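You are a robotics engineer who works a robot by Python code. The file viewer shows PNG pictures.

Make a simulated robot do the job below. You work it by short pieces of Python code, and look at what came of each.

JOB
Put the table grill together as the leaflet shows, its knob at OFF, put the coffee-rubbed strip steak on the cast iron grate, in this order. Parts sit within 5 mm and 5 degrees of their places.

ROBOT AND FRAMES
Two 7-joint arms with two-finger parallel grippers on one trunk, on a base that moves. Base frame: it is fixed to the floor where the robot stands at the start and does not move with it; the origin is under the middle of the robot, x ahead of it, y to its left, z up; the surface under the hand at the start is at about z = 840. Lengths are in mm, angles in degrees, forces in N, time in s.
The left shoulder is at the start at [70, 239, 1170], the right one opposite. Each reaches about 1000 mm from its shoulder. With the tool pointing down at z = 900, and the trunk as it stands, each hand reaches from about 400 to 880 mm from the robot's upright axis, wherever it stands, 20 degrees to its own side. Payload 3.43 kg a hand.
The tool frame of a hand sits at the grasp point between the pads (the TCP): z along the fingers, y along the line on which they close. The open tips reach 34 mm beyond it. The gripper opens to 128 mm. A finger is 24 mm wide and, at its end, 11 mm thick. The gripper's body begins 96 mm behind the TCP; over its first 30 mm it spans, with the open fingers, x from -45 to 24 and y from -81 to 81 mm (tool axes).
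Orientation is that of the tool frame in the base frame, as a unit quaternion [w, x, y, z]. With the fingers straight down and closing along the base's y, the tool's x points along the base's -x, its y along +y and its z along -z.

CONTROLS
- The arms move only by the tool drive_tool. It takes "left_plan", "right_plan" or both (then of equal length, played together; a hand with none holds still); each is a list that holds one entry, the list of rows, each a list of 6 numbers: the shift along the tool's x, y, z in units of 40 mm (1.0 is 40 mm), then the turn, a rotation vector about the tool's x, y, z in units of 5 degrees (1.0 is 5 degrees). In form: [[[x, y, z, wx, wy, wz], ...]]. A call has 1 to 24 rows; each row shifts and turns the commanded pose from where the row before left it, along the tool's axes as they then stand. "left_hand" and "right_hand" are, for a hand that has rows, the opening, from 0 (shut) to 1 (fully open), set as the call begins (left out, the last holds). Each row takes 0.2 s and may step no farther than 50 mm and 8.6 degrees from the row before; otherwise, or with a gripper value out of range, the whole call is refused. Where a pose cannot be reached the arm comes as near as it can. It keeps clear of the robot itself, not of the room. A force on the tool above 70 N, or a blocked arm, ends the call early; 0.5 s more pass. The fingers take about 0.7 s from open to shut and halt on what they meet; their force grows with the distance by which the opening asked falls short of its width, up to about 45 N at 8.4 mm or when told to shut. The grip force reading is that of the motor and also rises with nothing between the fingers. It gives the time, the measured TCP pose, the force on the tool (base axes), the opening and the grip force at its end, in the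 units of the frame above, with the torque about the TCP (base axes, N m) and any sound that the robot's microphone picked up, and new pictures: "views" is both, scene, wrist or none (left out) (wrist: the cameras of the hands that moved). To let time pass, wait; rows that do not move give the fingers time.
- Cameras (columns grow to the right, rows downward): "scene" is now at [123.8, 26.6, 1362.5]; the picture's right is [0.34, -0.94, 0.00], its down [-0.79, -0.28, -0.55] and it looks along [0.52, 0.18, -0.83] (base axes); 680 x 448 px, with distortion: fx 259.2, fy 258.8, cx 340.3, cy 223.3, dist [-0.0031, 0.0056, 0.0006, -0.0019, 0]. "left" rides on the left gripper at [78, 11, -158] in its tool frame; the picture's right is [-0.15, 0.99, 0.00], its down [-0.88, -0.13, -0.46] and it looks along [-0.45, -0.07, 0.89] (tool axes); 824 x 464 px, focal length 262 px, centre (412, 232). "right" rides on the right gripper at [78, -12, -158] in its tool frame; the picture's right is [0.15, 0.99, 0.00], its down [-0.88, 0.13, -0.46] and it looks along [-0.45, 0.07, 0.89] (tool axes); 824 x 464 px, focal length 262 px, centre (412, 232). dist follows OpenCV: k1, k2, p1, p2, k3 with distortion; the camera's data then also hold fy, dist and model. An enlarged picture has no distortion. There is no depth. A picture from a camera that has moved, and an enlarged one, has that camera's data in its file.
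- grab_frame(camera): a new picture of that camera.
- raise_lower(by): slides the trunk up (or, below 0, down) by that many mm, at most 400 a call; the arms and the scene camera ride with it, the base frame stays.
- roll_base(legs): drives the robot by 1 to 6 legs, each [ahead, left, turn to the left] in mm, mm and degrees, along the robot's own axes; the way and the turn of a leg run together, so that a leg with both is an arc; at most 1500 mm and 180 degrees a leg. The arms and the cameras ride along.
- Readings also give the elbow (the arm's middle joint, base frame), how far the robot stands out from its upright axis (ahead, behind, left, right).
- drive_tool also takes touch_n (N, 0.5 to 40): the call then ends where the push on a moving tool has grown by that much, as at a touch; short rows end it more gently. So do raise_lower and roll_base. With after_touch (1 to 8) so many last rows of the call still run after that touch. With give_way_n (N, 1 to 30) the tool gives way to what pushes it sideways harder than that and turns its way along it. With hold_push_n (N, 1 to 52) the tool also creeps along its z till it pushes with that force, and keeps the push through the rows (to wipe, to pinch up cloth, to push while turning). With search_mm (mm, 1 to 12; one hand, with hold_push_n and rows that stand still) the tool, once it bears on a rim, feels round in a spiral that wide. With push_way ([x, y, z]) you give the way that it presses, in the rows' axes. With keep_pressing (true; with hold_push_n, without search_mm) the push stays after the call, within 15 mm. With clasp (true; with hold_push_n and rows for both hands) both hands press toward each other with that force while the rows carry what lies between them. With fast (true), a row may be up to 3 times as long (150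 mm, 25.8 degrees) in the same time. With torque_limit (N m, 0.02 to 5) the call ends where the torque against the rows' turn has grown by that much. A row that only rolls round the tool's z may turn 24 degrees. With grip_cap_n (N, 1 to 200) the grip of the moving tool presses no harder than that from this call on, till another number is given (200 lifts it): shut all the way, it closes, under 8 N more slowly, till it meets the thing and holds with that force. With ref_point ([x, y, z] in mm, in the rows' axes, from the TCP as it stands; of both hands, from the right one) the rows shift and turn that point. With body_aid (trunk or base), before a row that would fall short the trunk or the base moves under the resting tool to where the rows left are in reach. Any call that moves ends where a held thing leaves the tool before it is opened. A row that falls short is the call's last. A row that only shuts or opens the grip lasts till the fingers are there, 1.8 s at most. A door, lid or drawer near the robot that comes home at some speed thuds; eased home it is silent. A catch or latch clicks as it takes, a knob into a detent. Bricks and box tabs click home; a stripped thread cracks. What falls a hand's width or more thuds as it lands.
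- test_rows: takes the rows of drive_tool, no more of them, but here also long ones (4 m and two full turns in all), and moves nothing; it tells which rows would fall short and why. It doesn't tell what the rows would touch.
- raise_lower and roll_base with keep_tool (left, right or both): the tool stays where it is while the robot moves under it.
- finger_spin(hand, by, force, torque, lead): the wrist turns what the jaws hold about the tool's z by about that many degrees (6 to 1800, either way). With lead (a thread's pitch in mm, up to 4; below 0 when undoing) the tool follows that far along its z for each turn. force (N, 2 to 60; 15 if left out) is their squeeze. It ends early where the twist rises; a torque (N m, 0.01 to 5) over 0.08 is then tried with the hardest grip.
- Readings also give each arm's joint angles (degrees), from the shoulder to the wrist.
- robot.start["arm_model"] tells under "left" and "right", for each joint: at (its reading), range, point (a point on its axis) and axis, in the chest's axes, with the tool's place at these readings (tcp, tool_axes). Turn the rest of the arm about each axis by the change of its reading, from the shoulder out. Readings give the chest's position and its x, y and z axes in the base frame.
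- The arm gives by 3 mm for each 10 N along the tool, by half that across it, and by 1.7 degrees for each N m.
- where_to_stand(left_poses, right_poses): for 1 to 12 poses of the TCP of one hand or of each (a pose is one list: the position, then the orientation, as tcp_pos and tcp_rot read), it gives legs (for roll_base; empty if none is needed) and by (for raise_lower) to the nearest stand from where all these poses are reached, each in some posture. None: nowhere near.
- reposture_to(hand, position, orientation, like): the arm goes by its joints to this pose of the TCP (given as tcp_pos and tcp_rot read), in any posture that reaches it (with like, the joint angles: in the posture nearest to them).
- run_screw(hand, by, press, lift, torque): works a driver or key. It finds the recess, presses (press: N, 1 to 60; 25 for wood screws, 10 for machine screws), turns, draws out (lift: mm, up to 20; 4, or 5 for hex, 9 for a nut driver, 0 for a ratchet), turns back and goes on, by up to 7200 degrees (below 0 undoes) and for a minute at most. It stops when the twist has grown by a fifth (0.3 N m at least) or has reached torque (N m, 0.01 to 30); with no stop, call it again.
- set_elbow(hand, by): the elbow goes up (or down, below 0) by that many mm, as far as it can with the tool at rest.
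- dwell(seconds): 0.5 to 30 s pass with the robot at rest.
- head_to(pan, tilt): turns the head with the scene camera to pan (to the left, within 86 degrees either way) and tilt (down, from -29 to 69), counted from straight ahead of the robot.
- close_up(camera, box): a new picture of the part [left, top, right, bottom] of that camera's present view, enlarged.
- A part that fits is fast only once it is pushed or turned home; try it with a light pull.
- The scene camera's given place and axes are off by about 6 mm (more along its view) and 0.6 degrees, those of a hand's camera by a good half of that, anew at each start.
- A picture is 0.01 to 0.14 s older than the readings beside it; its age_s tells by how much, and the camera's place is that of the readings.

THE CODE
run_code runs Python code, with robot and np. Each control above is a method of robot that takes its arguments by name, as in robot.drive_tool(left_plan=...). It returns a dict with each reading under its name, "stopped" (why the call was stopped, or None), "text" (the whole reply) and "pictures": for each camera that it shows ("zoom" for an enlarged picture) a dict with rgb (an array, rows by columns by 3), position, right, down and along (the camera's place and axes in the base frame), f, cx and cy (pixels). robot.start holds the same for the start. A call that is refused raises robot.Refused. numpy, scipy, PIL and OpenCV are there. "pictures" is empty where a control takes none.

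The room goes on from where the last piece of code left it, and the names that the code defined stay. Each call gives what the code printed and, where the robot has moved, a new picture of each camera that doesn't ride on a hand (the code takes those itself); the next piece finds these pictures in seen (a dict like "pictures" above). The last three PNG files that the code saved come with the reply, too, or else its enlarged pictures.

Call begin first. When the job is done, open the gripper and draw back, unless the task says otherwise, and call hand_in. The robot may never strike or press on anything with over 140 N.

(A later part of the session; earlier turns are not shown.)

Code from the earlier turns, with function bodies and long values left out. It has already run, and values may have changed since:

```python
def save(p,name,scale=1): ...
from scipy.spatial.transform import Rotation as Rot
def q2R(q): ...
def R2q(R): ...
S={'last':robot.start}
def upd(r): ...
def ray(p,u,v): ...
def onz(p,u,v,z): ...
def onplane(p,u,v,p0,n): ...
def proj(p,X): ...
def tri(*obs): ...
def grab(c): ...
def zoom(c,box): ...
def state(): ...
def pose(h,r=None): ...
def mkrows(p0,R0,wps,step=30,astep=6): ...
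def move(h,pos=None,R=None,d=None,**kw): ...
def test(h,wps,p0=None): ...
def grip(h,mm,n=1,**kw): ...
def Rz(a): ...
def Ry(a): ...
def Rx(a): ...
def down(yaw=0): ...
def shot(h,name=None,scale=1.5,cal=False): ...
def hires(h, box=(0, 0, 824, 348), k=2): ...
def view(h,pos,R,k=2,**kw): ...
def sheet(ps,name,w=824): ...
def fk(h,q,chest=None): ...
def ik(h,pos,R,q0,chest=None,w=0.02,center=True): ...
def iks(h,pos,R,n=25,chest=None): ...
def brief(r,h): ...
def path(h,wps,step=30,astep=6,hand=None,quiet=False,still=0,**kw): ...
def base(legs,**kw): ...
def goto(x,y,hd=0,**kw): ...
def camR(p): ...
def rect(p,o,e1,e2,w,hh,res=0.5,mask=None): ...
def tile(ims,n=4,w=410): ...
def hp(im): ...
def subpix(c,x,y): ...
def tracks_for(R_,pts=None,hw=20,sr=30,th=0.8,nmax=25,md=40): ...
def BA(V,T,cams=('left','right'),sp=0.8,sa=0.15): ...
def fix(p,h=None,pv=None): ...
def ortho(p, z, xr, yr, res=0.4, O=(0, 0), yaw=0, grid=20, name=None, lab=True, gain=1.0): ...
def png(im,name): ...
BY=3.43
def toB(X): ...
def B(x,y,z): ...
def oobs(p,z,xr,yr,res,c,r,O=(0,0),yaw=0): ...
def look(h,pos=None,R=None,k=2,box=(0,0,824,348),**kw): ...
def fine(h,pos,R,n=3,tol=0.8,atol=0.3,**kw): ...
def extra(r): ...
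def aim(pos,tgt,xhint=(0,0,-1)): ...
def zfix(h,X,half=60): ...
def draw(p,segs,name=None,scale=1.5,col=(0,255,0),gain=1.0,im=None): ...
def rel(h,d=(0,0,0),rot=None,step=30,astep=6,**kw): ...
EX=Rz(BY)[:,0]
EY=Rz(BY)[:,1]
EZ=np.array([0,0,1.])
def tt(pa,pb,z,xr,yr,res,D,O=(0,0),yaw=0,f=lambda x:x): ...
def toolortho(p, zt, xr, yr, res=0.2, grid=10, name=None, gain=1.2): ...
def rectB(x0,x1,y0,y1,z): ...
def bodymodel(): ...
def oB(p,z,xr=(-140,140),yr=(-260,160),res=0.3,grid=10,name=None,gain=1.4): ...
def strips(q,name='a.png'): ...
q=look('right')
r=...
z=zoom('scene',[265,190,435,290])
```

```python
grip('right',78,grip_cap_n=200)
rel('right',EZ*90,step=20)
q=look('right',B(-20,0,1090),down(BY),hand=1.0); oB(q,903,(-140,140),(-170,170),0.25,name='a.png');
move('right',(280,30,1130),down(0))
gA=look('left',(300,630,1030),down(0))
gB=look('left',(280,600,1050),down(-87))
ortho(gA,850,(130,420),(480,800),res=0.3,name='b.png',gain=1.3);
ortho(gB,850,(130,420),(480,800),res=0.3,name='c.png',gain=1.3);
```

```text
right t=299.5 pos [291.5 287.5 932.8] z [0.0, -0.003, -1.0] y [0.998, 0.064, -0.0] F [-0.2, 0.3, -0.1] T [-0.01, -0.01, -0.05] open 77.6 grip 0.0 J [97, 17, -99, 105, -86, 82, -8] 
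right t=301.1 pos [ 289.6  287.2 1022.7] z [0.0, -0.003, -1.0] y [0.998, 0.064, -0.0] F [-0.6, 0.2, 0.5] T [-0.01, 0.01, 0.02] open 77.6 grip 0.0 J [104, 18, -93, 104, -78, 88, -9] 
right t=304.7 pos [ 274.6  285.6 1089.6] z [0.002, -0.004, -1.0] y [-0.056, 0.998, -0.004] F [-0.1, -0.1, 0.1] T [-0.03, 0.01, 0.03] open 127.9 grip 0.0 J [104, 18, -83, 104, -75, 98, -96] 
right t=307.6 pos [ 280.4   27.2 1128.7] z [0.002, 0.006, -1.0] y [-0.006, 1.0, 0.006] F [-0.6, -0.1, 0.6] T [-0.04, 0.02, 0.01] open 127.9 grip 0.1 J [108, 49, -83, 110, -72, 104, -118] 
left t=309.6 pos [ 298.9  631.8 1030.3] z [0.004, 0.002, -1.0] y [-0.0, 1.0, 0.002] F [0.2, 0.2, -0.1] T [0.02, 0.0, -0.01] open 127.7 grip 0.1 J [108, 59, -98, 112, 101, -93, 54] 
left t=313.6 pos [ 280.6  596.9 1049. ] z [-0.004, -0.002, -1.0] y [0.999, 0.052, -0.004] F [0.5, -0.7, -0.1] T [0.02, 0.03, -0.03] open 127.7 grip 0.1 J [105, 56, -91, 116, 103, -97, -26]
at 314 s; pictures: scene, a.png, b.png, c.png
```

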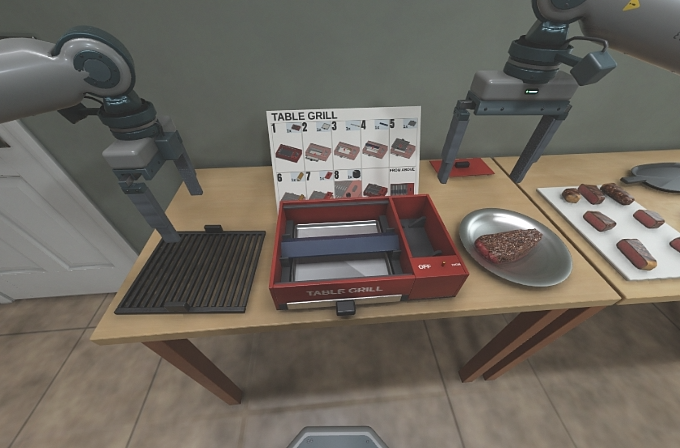

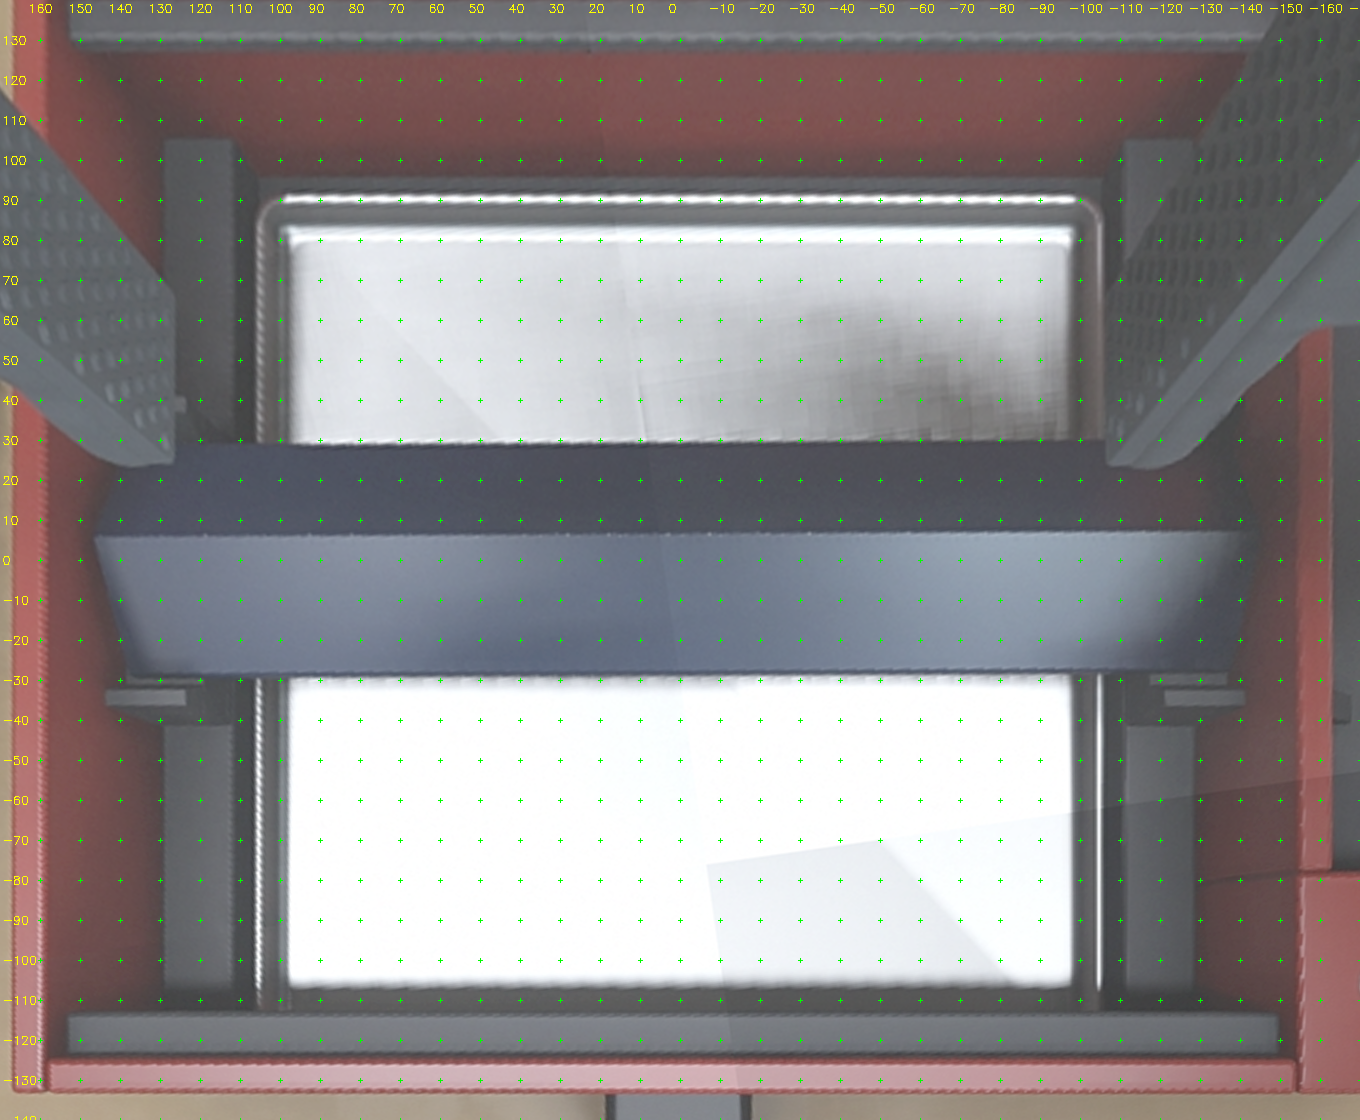

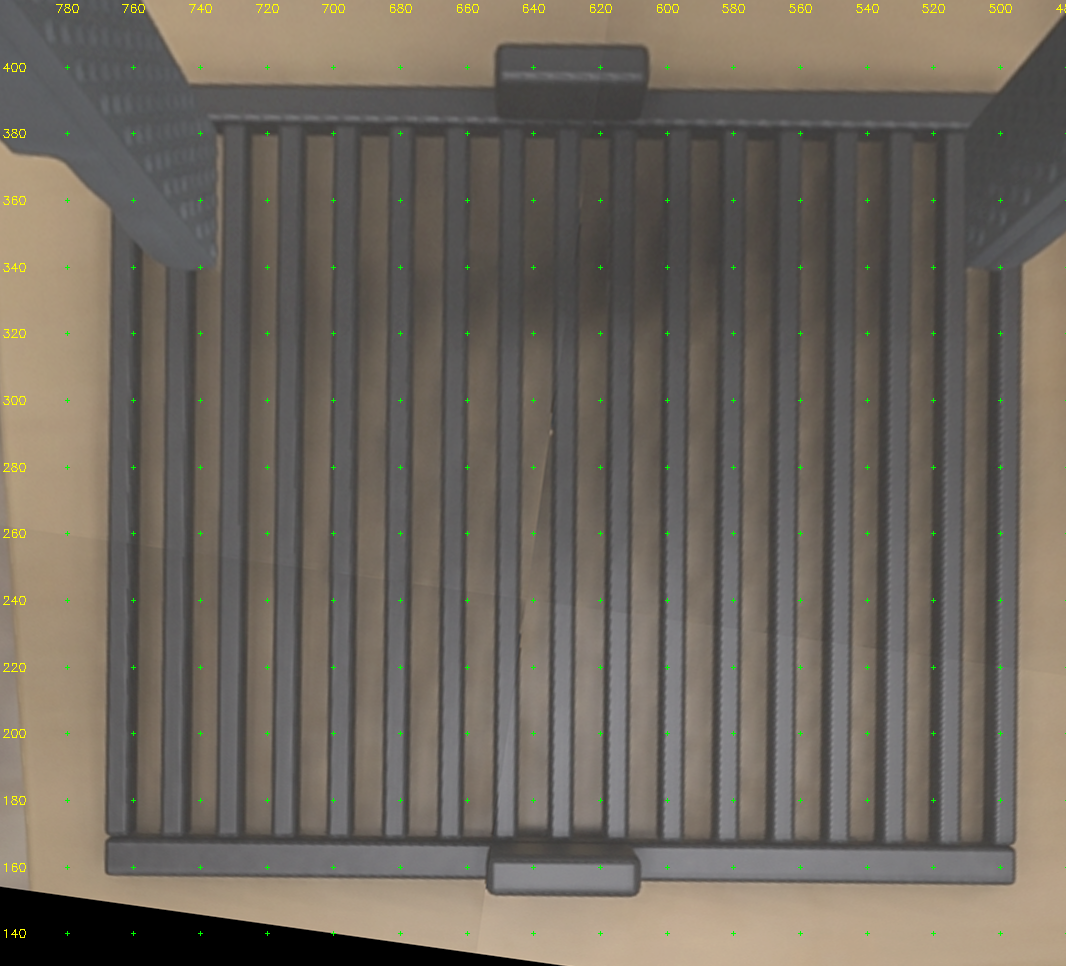

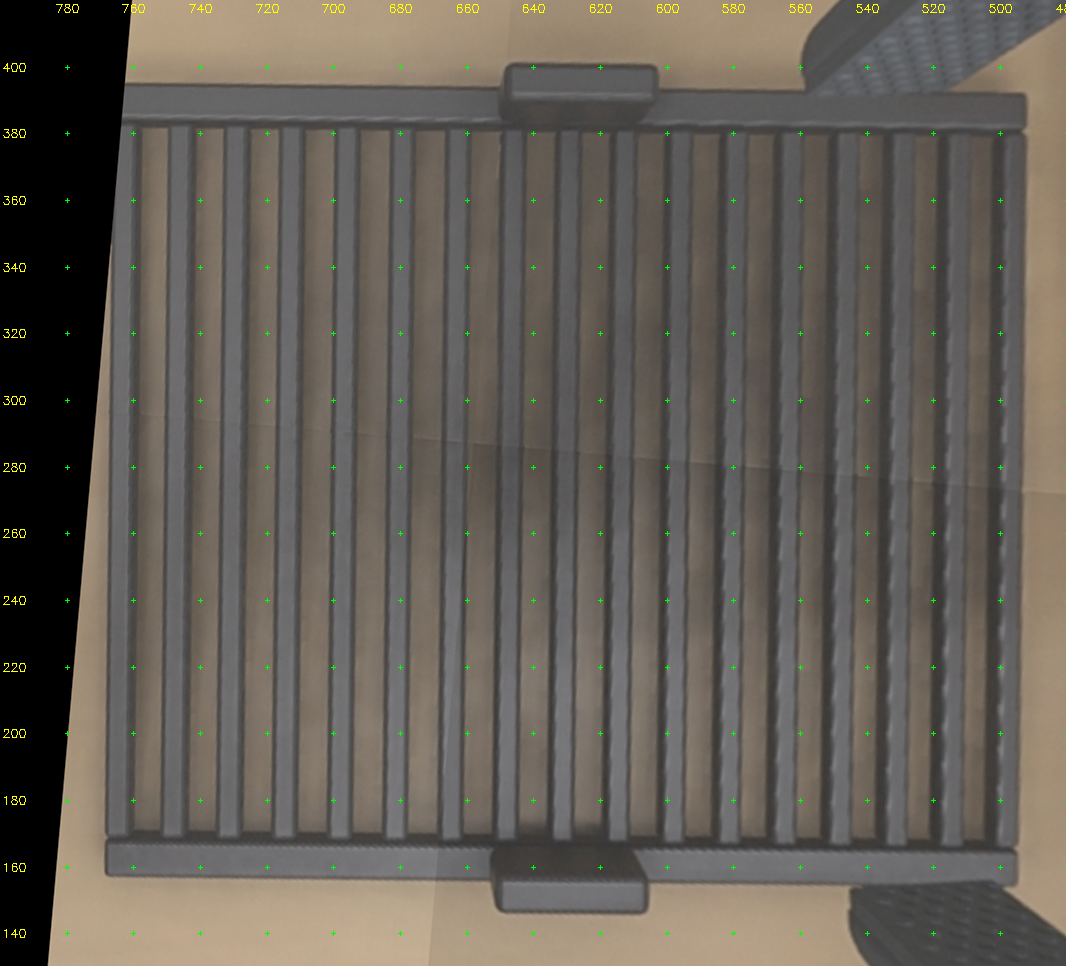

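```python
move('left',(330,560,1080),down(-90),hand=36/128)
move('right',(210,100,1080),down(-90),hand=36/128)
goto(-315,630)
Rg=down(-0.55-90)
GF=np.array([388.7,629.0,886]); GN=np.array([161.6,631.2,886])
move('left',GF+[0,0,130],Rg)
test('right',[(GN+[0,-100,130],Rg),(GN+[0,0,130],Rg),(GN+[0,0,0],Rg)])
```

```text
left t=315.4 pos [ 330.2  559.7 1082.4] z [0.004, -0.001, -1.0] y [1.0, 0.003, 0.004] F [0.4, -0.8, -0.1] T [-0.02, -0.01, 0.0] open 35.5 grip 0.0 J [106, 48, -90, 106, 104, -98, -30] 
right t=319.1 pos [ 209.5   99.9 1079.9] z [-0.001, -0.004, -1.0] y [1.0, -0.006, -0.001] F [0.4, 0.6, -0.1] T [0.0, 0.0, -0.02] open 35.6 grip 0.1 J [114, 45, -94, 126, -69, 91, -11] 
base [-308.5, 626.8, -0.8] chest [-304.9, 627.8, 1173.4] None []
left t=325.0 pos [ 390.   629.7 1014. ] z [-0.001, 0.001, -1.0] y [1.0, -0.014, -0.001] F [0.6, 0.5, 0.1] T [0.03, 0.0, 0.02] open 35.5 grip 0.0 J [99, 10, -93, 69, 99, -92, -31] 
every row is in reach
at 325 s; pictures: scene
```

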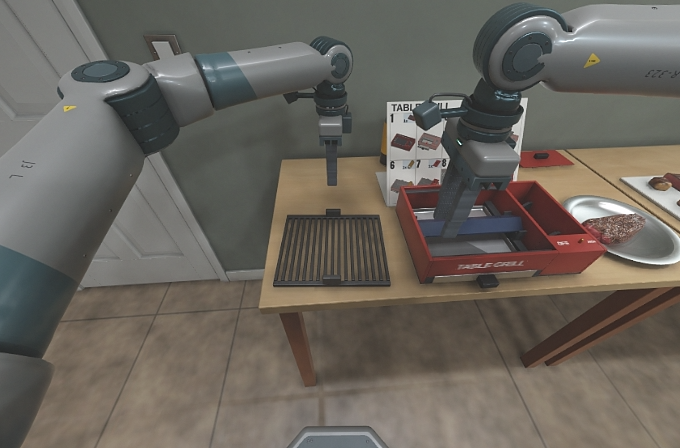

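```python
move('left',GF+[0,0,30],Rg,step=20)
path('right',[(GN+[0,-100,130],Rg),(GN+[0,0,100],Rg)],step=25)
move('right',GN+[0,0,30],Rg,step=20)
qa=look('left'); qb=look('right')
a=ortho(qa,873,(350,430),(540,760),res=0.16,grid=10,gain=1.5); b=ortho(qb,873,(120,200),(540,760),res=0.16,grid=10,gain=1.5); png(np.vstack([a,b]),'a.png')
print(qa['tcp'][0],qb['tcp'][0])
```

```text
left t=326.6 pos [388.5 627.2 916.7] z [-0.003, 0.003, -1.0] y [1.0, -0.014, -0.003] F [-0.5, -0.5, -0.1] T [0.01, -0.01, 0.01] open 35.5 grip 0.0 J [91, 10, -96, 70, 93, -85, -30] 
right t=330.0 pos [160.9 632.5 984.6] z [0.001, -0.001, -1.0] y [1.0, -0.008, 0.001] F [0.2, -0.5, -0.1] T [0.02, 0.05, -0.03] open 35.6 grip 0.1 J [105, 15, -98, 115, -79, 80, 8] 
right t=331.4 pos [161.5 630.5 916.3] z [-0.001, -0.001, -1.0] y [1.0, -0.008, -0.001] F [-0.5, 0.5, 0.5] T [0.0, -0.03, 0.01] open 35.6 grip 0.0 J [99, 15, -102, 116, -87, 77, 9] 
[388.5 628.1 916.6] [161.6 630.4 916.2]
at 332 s; pictures: scene, a.png
```

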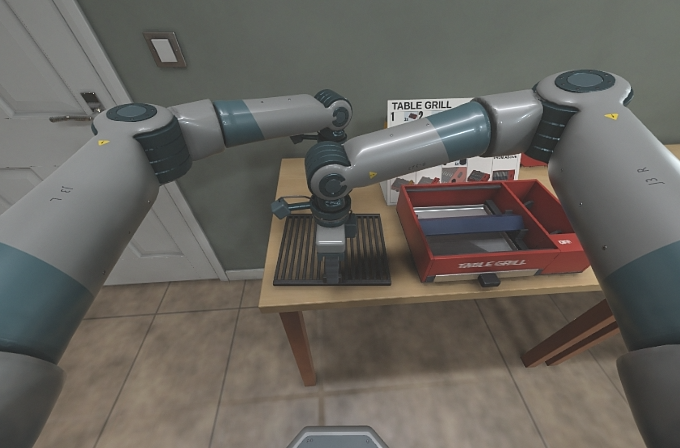

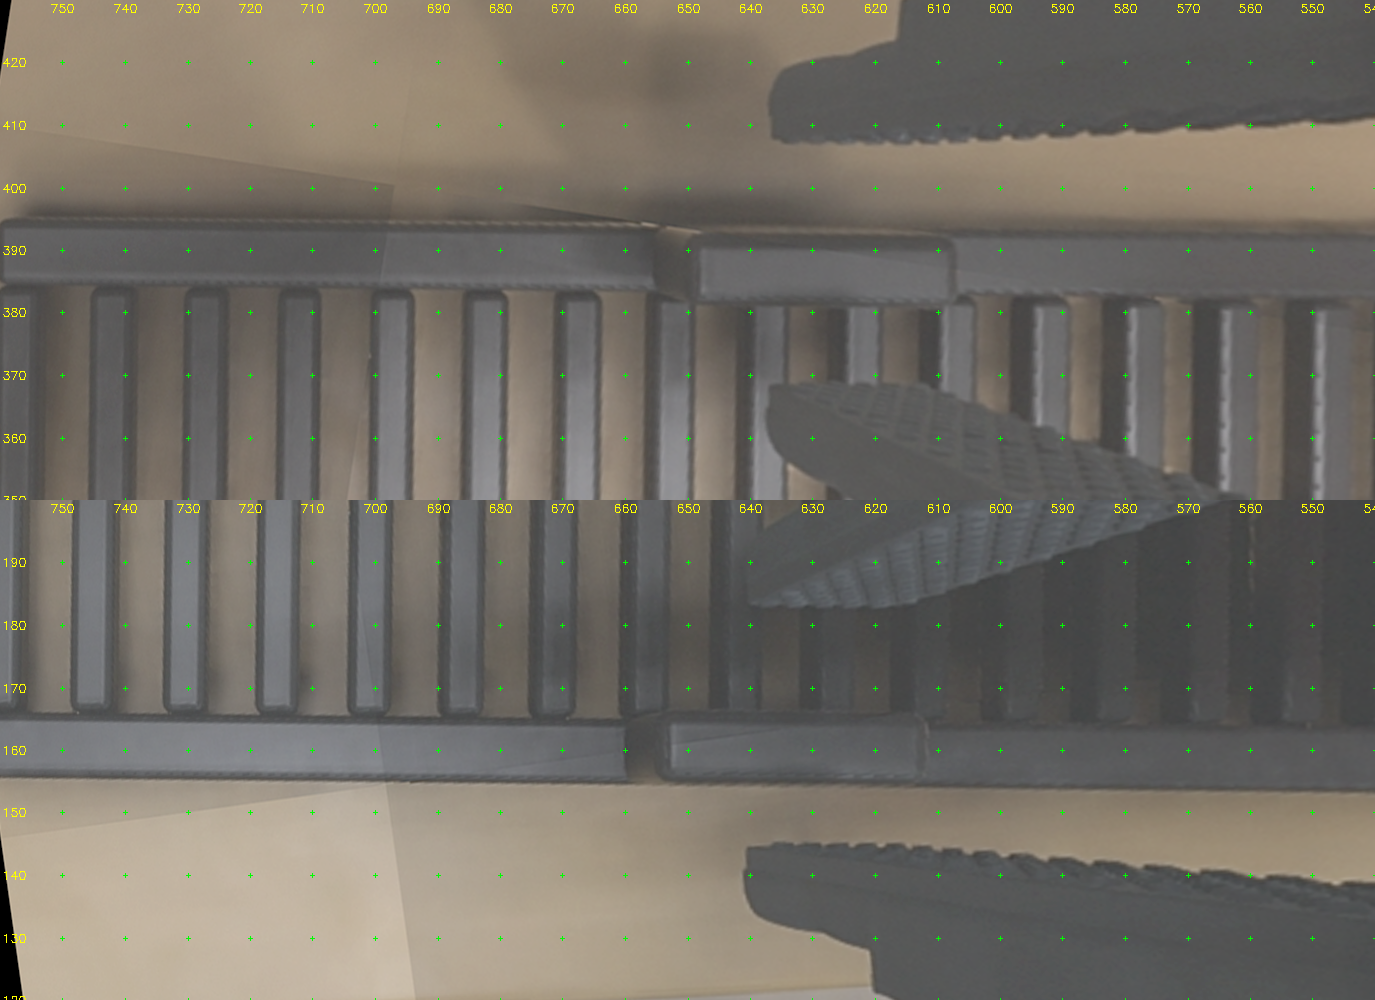

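```python
def both(dl,dr=None,rotl=None,rotr=None,step=15,still=0,n=None,quiet=False,**kw):
    dr=dl if dr is None else dr
    n=n or max(1,int(np.ceil(max(np.linalg.norm(dl),np.linalg.norm(dr))/step)))
    plans={}
    for h,d,rot in (('left',dl,rotl),('right',dr,rotr)):
        p,R=pose(h); R1=R if rot is None else rot@R; rv=Rot.from_matrix(R.T@R1).as_rotvec(); rows=[]
        for i in range(n):
            rows.append([float(x) for x in list(R.T@np.array(d,float)/n/40)+list(np.degrees(rv/n)/5)]); R=R@Rot.from_rotvec(rv/n).as_matrix()
        plans[h]=rows+[[0]*6]*still
    for i in range(0,n+still,24):
        r=upd(robot.drive_tool(left_plan=[plans['left'][i:i+24]],right_plan=[plans['right'][i:i+24]],**kw))
        if r['stopped']: break
    if not quiet: brief(r,'left');brief(r,'right')
    return r
both((-1.3,0,-30),(-2.7,1,-29.7),step=4,touch_n=4)
both((0,0,0),n=3,left_hand=0.0,right_hand=0.0,grip_cap_n=200)
state(); GR0={h:pose(h) for h in('left','right')}
both((0,0,15),step=3,still=4)
```

```text
left t=335.3 pos [387.3 628.6 887.3] z [-0.001, 0.001, -1.0] y [1.0, -0.014, -0.001] F [-0.3, -0.1, 0.4] T [0.04, -0.03, -0.01] open 35.5 grip 0.0 J [90, 10, -96, 71, 92, -84, -30] 
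right t=335.3 pos [160.7 631.5 887.5] z [0.001, -0.001, -1.0] y [1.0, -0.008, 0.001] F [0.2, 0.3, -0.3] T [0.01, 0.02, -0.01] open 35.6 grip 0.0 J [96, 14, -104, 116, -90, 76, 10] 
left t=336.2 pos [387.8 628.5 887.1] z [0.004, -0.001, -1.0] y [1.0, -0.008, 0.004] F [3.5, 0.5, -0.3] T [-0.04, 0.04, -0.07] open 11.9 grip 45.1 J [90, 11, -96, 71, 91, -84, -29] 
right t=336.2 pos [159.9 632.7 887.3] z [-0.001, -0.001, -1.0] y [1.0, -0.008, -0.001] F [-2.8, -0.7, -0.6] T [0.04, 0.02, -0.01] open 11.6 grip 45.0 J [96, 14, -104, 116, -90, 76, 10] 
left t=338.6 pos [387.6 627.7 899.1] z [0.004, -0.001, -1.0] y [1.0, -0.006, 0.004] F [2.8, -0.4, -8.6] T [-0.07, 0.04, -0.1] open 11.9 grip 45.3 J [91, 11, -96, 72, 92, -85, -29] 
right t=338.6 pos [159.7 632.6 898.5] z [0.001, -0.001, -1.0] y [1.0, -0.006, 0.001] F [-2.6, -0.6, -7.6] T [0.1, -0.17, 0.0] open 11.6 grip 44.9 J [98, 14, -104, 116, -88, 76, 10]
at 339 s; pictures: scene
```

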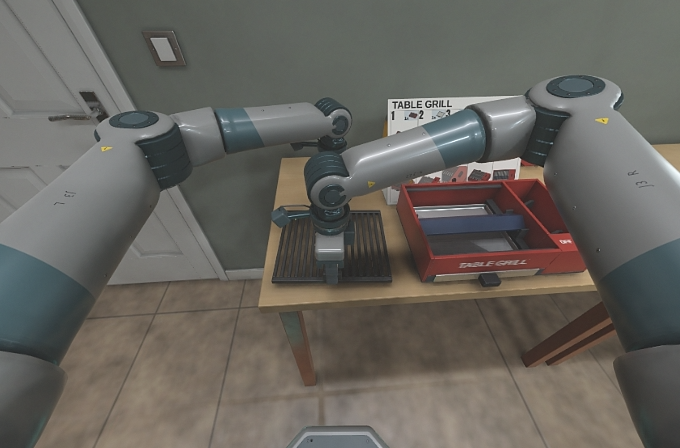

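```python
both((0,0,130),step=12)
goto(-305,285,hd=S['last']['robot x, y, heading'][2])
state(); brief(S['last'],'left'); brief(S['last'],'right')
def rigid(d=(0,0,0),yaw=0,**kw):
    pl,_=pose('left');pr,_=pose('right'); c=(pl+pr)/2; Rr=Rz(yaw)
    return both(Rr@(pl-c)+c-pl+np.array(d),Rr@(pr-c)+c-pr+np.array(d),Rr,Rr,**kw)
pl,_=pose('left');pr,_=pose('right'); c=(pl+pr)/2; yw=np.degrees(np.arctan2(*(pl-pr)[[1,0]])); print(toB(c),yw)
yw0=np.degrees(np.arctan2(*(GR0['left'][0]-GR0['right'][0])[[1,0]])); print('yaw at grasp',yw0)
d=B(0,0,1015)-c
rigid(d,yaw=BY-(-0.55+yw-yw0),n=8)
qa=look('left'); qb=look('right')
oB(qa,941,(60,160),(-160,170),0.25,name='a.png'); oB(qb,941,(-160,-60),(-160,170),0.25,name='b.png'); save(qb,'c.png')
print(toB(qa['tcp'][0]),toB(qb['tcp'][0]))
```

```text
left t=341.4 pos [ 389.   627.9 1030.3] z [0.003, -0.0, -1.0] y [1.0, -0.01, 0.003] F [3.7, 2.1, -8.0] T [-0.04, 0.0, -0.16] open 11.9 grip 44.8 J [100, 10, -91, 69, 99, -94, -31] 
right t=341.4 pos [ 162.6  631.8 1030.2] z [0.001, -0.001, -1.0] y [1.0, -0.008, 0.001] F [-4.1, -1.0, -7.3] T [0.02, -0.07, -0.14] open 11.6 grip 45.1 J [108, 16, -94, 114, -74, 84, 7] 
base [-303.9, 278.3, -0.8] chest [-298.5, 285.1, 1168.8] None []
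left t=344.3 pos [ 392.3  283.3 1031.2] z [0.001, 0.001, -1.0] y [1.0, -0.014, 0.001] F [4.3, 1.5, -7.9] T [-0.08, -0.02, -0.21] open 11.9 grip 44.9 J [100, 10, -91, 69, 99, -94, -31] 
right t=344.3 pos [ 164.7  287.7 1030.8] z [0.001, -0.001, -1.0] y [1.0, -0.014, 0.001] F [-4.3, -0.6, -6.9] T [0.05, -0.01, -0.18] open 11.6 grip 44.9 J [108, 16, -94, 114, -74, 84, 7] 
[ -13.4    2.1 1031. ] -1.107513316056082
yaw at grasp -1.0557921726620798
left t=346.6 pos [ 406.6  290.4 1014.2] z [0.001, -0.001, -1.0] y [0.998, 0.055, 0.001] F [4.4, 2.1, -6.5] T [-0.02, 0.06, -0.2] open 11.9 grip 45.2 J [99, 10, -92, 67, 98, -93, -29] 
right t=346.6 pos [ 178.9  278.1 1015. ] z [-0.001, -0.004, -1.0] y [0.998, 0.055, -0.002] F [-3.0, -1.8, -6.3] T [0.07, -0.2, -0.03] open 11.6 grip 44.9 J [106, 17, -95, 113, -76, 84, 1] 
[ 114.8   -1.  1014.2] [-113.2    0.7 1015. ]
at 348 s; pictures: scene, a.png, b.png, c.png
```

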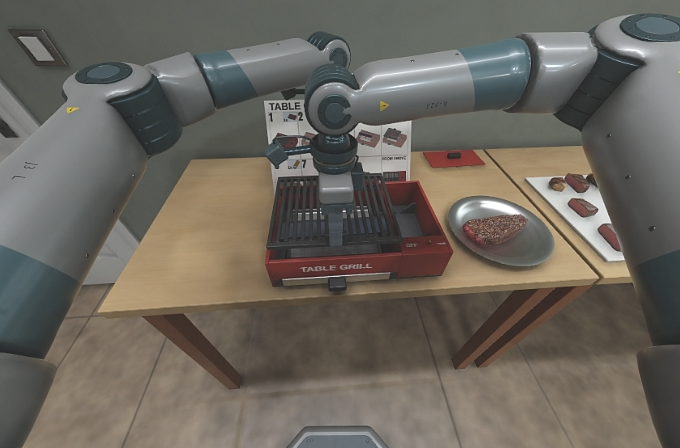

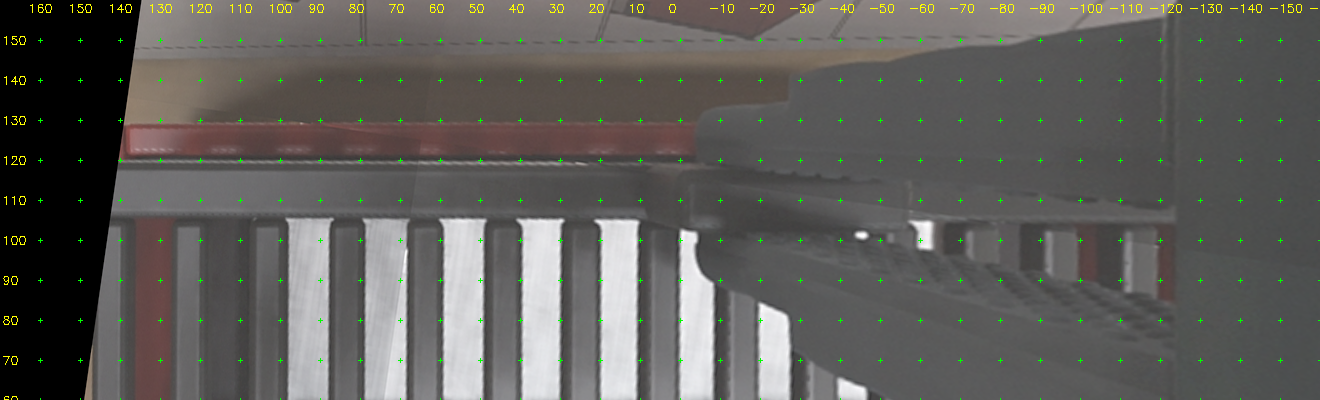

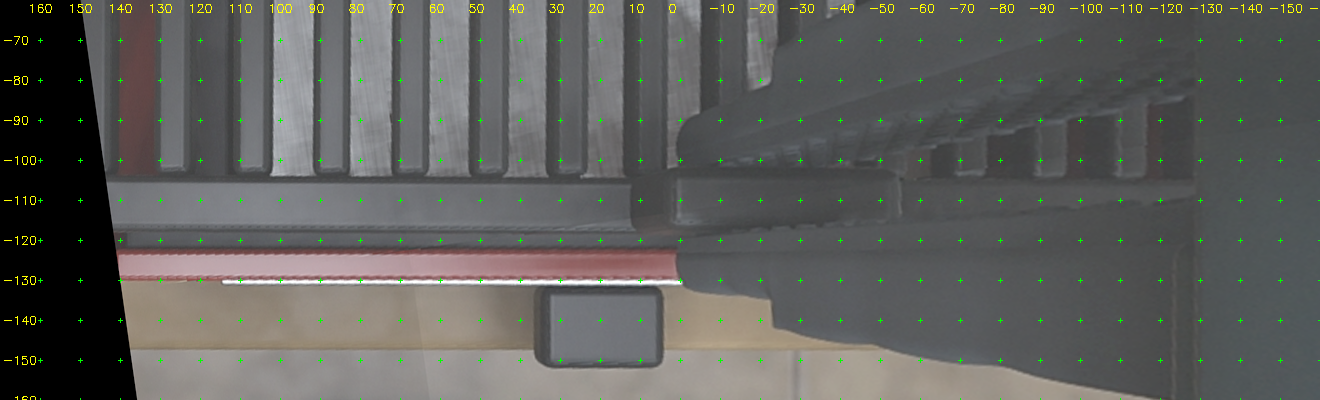

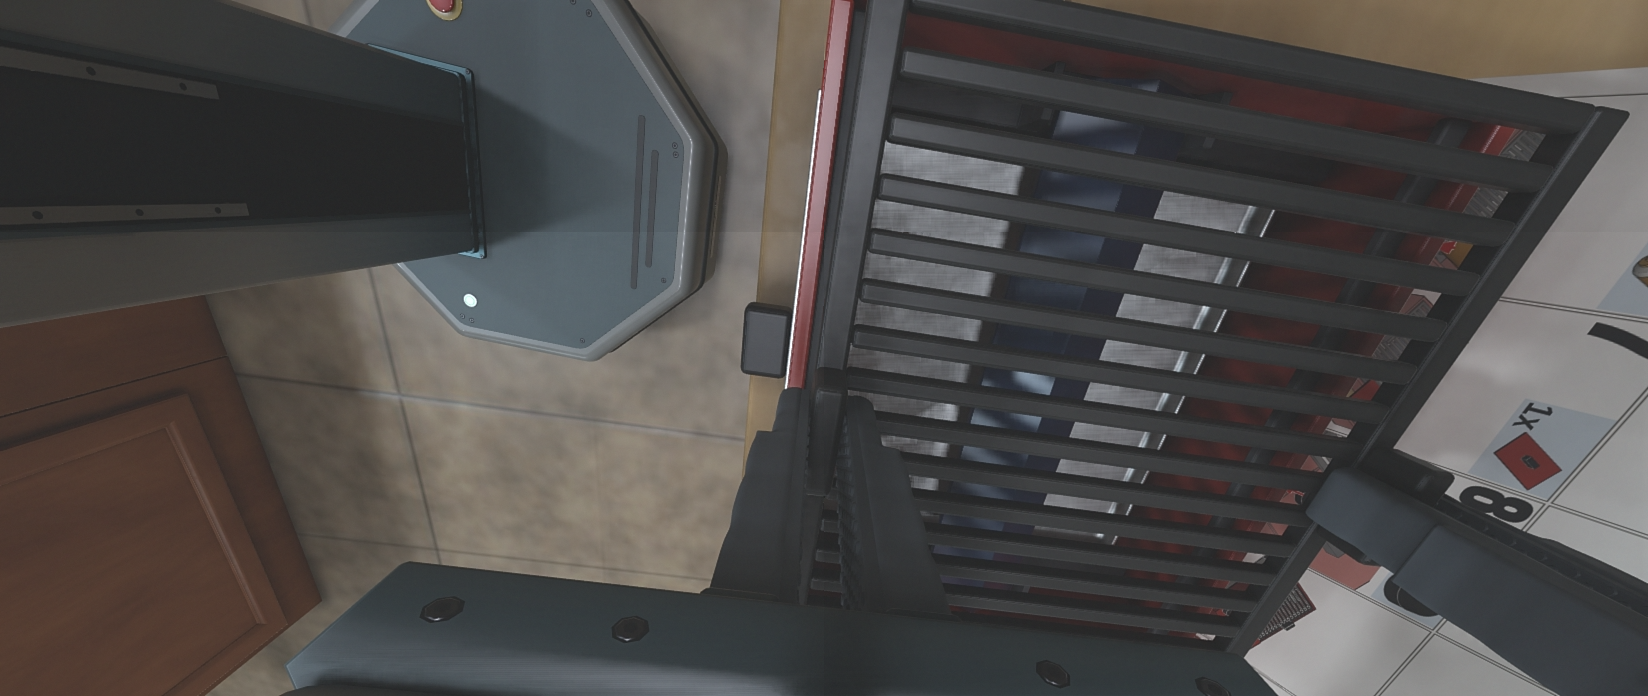

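```python
rigid(-EX*1.1-EZ*20,step=4)
state()
z=zoom('scene',[255,170,415,290]); save(z,'a.png',2)
qa=look('left'); qb=look('right')
a=oB(qa,941,(60,160),(-10,170),0.15); b=oB(qb,941,(-160,-60),(-10,170),0.15); png(np.vstack([a,b]),'b.png')
oB(qb,941,(-140,140),(40,170),0.25,name='c.png',gain=1.8)
print(toB(qa['position']),toB(qb['position']))
```

```text
left t=349.2 pos [406.1 289.9 995.6] z [0.003, 0.0, -1.0] y [0.999, 0.054, 0.003] F [4.0, 1.6, -9.0] T [-0.15, 0.02, -0.31] open 11.9 grip 44.9 J [97, 10, -92, 68, 96, -92, -28] 
right t=349.2 pos [177.1 278.6 996. ] z [0.0, -0.003, -1.0] y [0.999, 0.054, -0.0] F [-3.9, -1.4, -6.0] T [0.2, -0.18, -0.02] open 11.6 grip 45.5 J [105, 17, -96, 114, -78, 83, 2] 
[ 125.4   78.1 1157.7] [-123.6   81.1 1151.4]
at 351 s; pictures: scene, a.png, b.png, c.png
```

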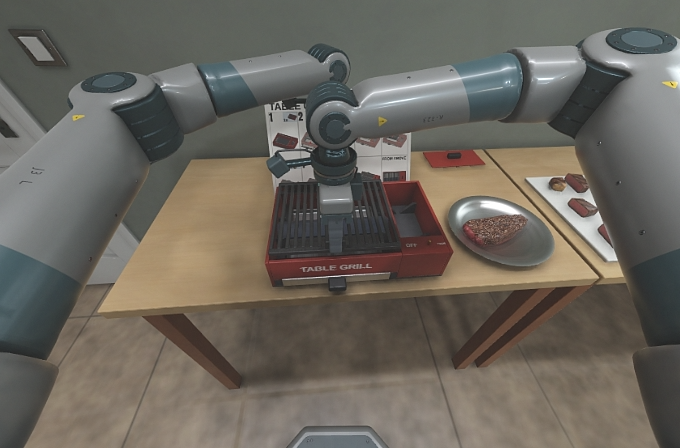

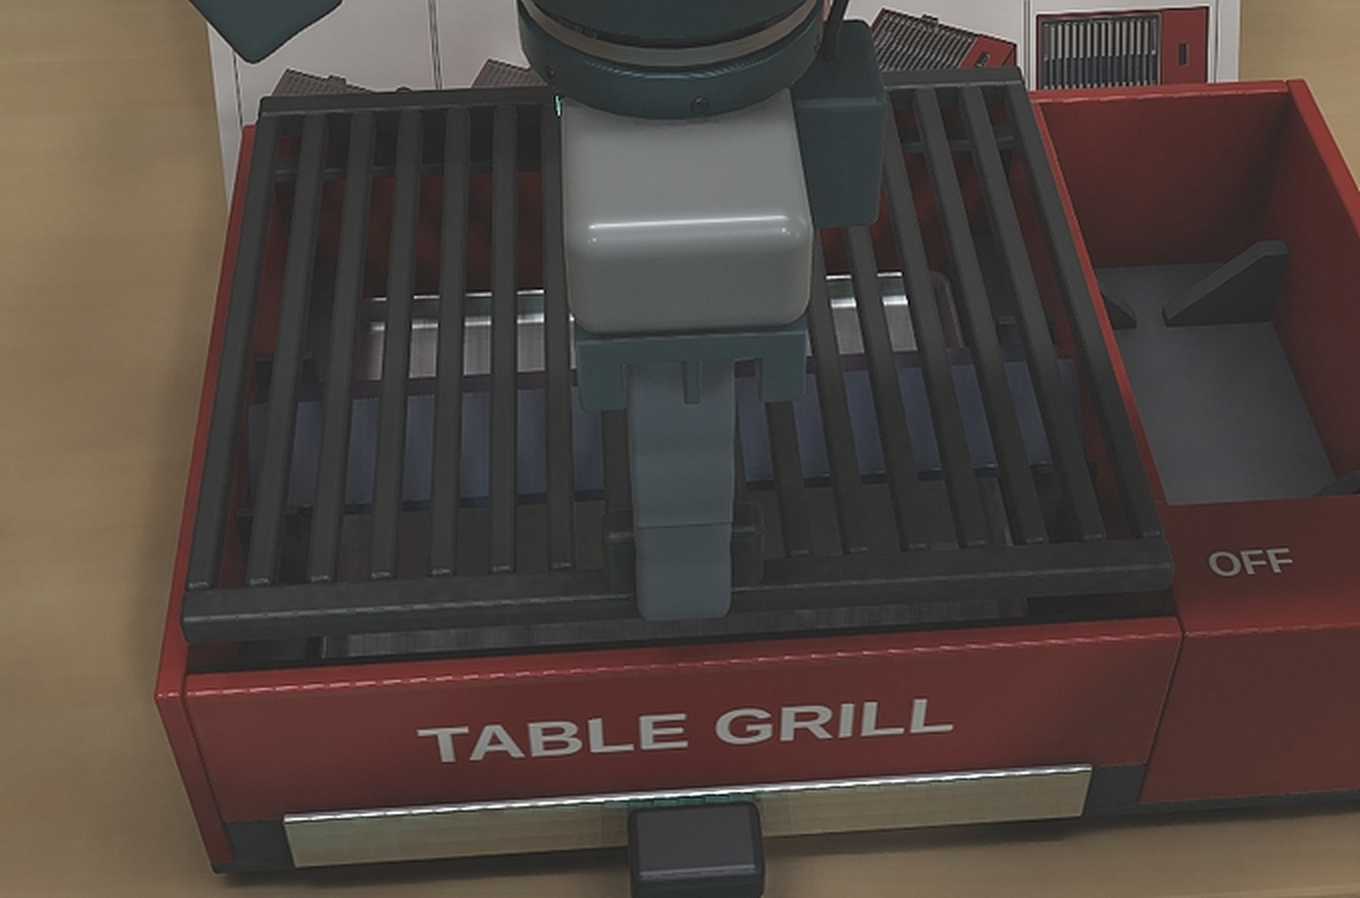

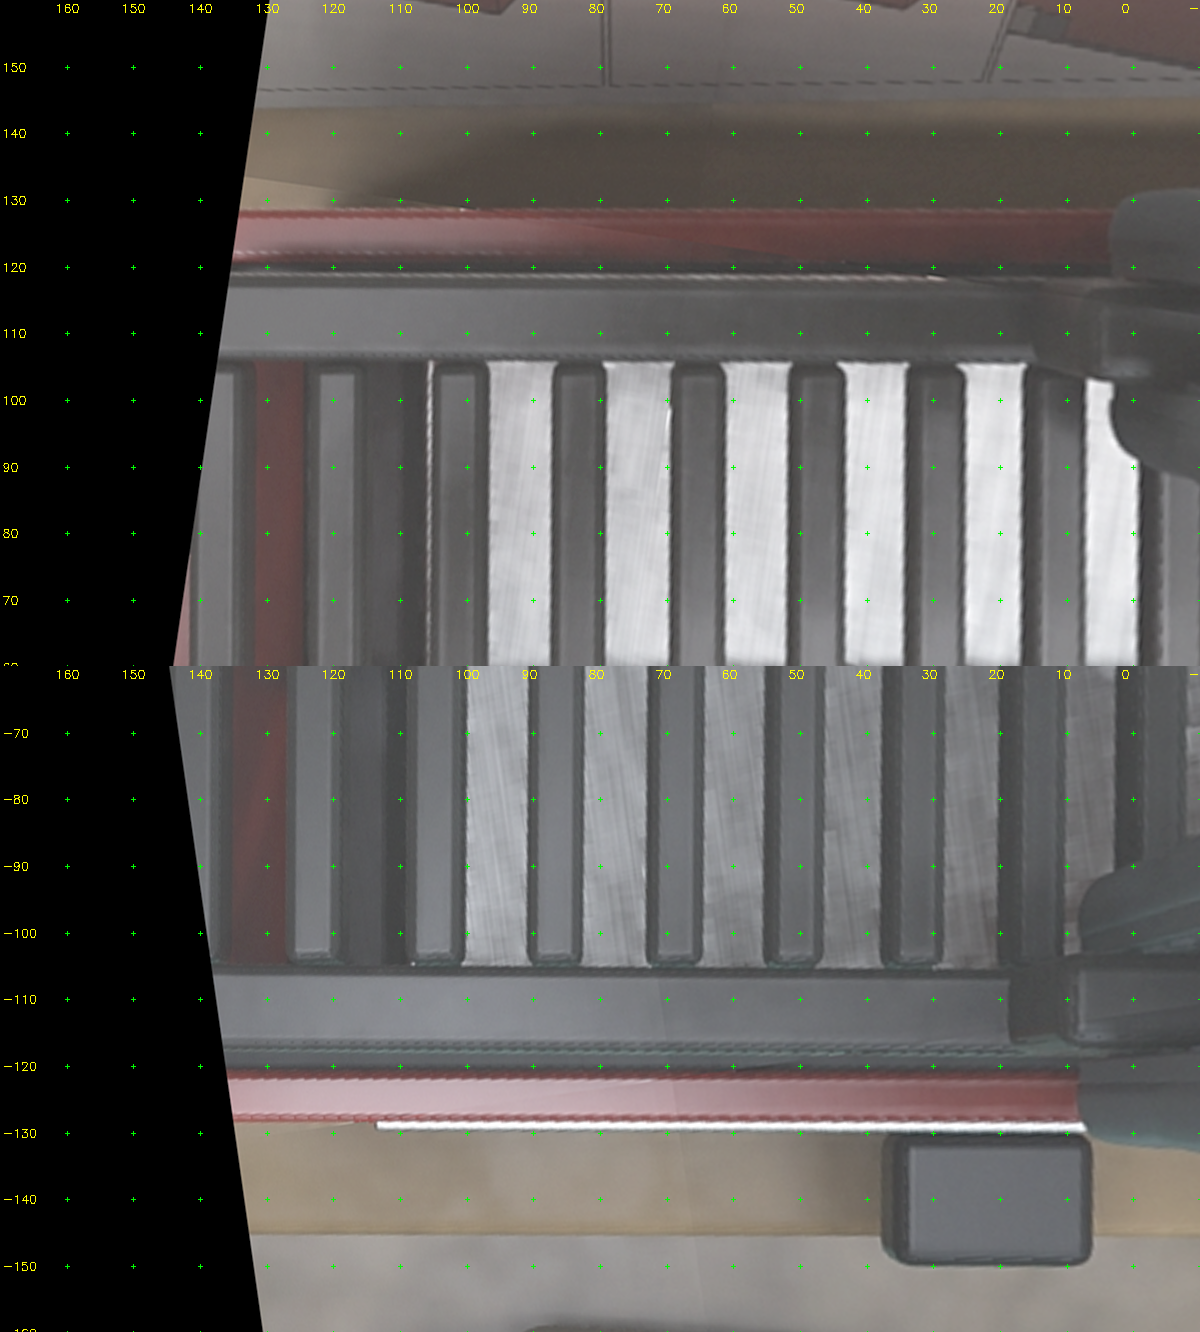

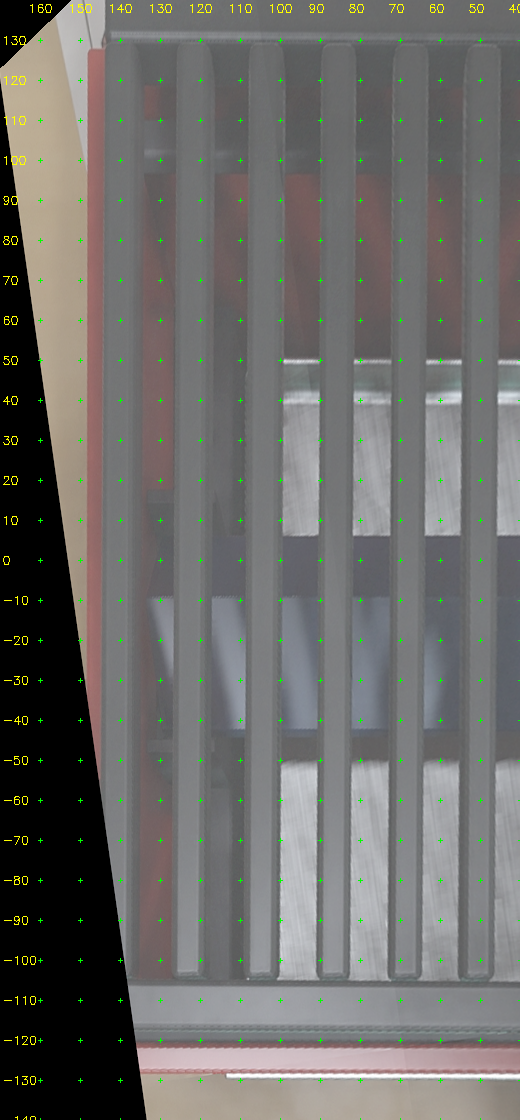

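```python
rigid(-EY*1.0,yaw=0.3,n=1,quiet=True)
r=rigid(-EZ*24,step=1.5,touch_n=4)
z=zoom('scene',[255,170,415,290]); save(z,'a.png',2)
```

```text
left t=355.0 pos [405.  290.5 977.3] z [0.0, 0.0, -1.0] y [0.998, 0.061, 0.0] F [3.1, 0.9, -4.0] T [0.09, 0.38, -0.23] open 11.9 grip 45.0 J [96, 10, -92, 68, 95, -91, -28] STOP: stopped in row 15 (right hand): the force on the tool changed by as much as was asked; the commanded pose now lies on the row's line, as far along as the tool got
right t=355.0 pos [178.9 276.8 978.1] z [0.0, 0.0, -1.0] y [0.998, 0.058, 0.0] F [-4.0, -0.4, -4.6] T [-0.29, -0.14, -0.19] open 11.6 grip 44.8 J [103, 17, -97, 114, -80, 82, 2] STOP: stopped in row 15 (right hand): the force on the tool changed by as much as was asked; the commanded pose now lies on the row's line, as far along as the tool got
at 355 s; pictures: scene, a.png
```

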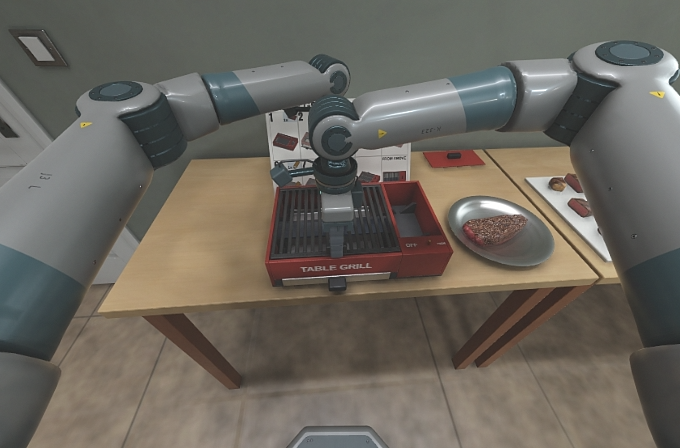

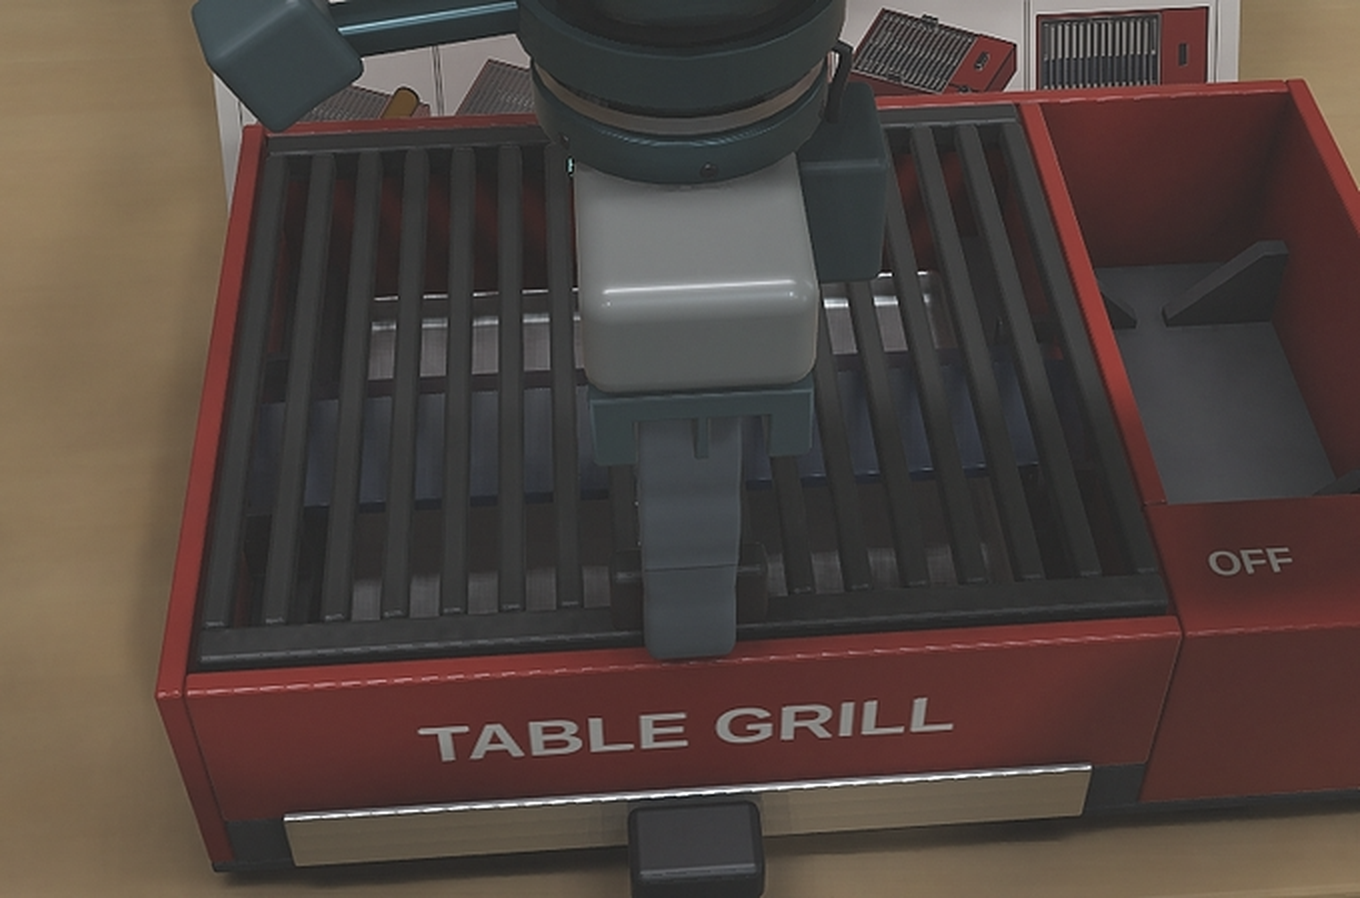

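```python
both((0,0,0),n=2,left_hand=30/128,right_hand=30/128)
both((0,0,110),step=15)
move('right',(200,20,1120),down(-45),hand=1.0)
q=look('left',B(0,0,1100),down(BY),hand=1.0); oB(q,941,(-150,150),(-260,170),0.3,name='a.png');
```

```text
left t=355.9 pos [404.1 290.4 976.8] z [0.0, 0.0, -1.0] y [0.998, 0.071, 0.0] F [-1.1, -0.4, 1.2] T [0.0, -0.02, 0.0] open 29.7 grip 0.0 J [96, 10, -92, 68, 95, -91, -28] 
right t=355.9 pos [179.1 276.7 978.2] z [-0.003, -0.0, -1.0] y [0.998, 0.058, -0.003] F [-0.3, 0.0, -0.4] T [0.03, -0.02, 0.01] open 29.6 grip 0.0 J [103, 17, -97, 114, -80, 82, 2] 
left t=358.2 pos [ 404.8  288.3 1088.3] z [-0.003, -0.0, -1.0] y [0.997, 0.071, -0.003] F [-0.8, 0.0, 0.2] T [-0.01, 0.03, 0.0] open 29.7 grip 0.0 J [103, 8, -88, 62, 100, -99, -30] 
right t=358.2 pos [ 178.1  278.  1087.5] z [-0.003, -0.0, -1.0] y [0.998, 0.058, -0.003] F [0.2, 0.2, 0.8] T [-0.04, 0.02, 0.03] open 29.6 grip 0.1 J [111, 17, -90, 110, -69, 90, -2] 
right t=360.6 pos [ 201.5   18.9 1120.3] z [0.004, 0.0, -1.0] y [0.705, 0.709, 0.003] F [-0.3, 0.3, -0.2] T [-0.01, 0.0, -0.01] open 128.0 grip 0.1 J [108, 50, -83, 115, -70, 104, -68] 
left t=364.1 pos [ 291.4  286.3 1098.1] z [0.006, -0.002, -1.0] y [-0.06, 0.998, -0.002] F [0.7, 0.0, -0.5] T [-0.01, 0.03, 0.0] open 128.0 grip 0.0 J [109, 16, -92, 90, 108, -93, 78]
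at 365 s; pictures: scene, a.png
```

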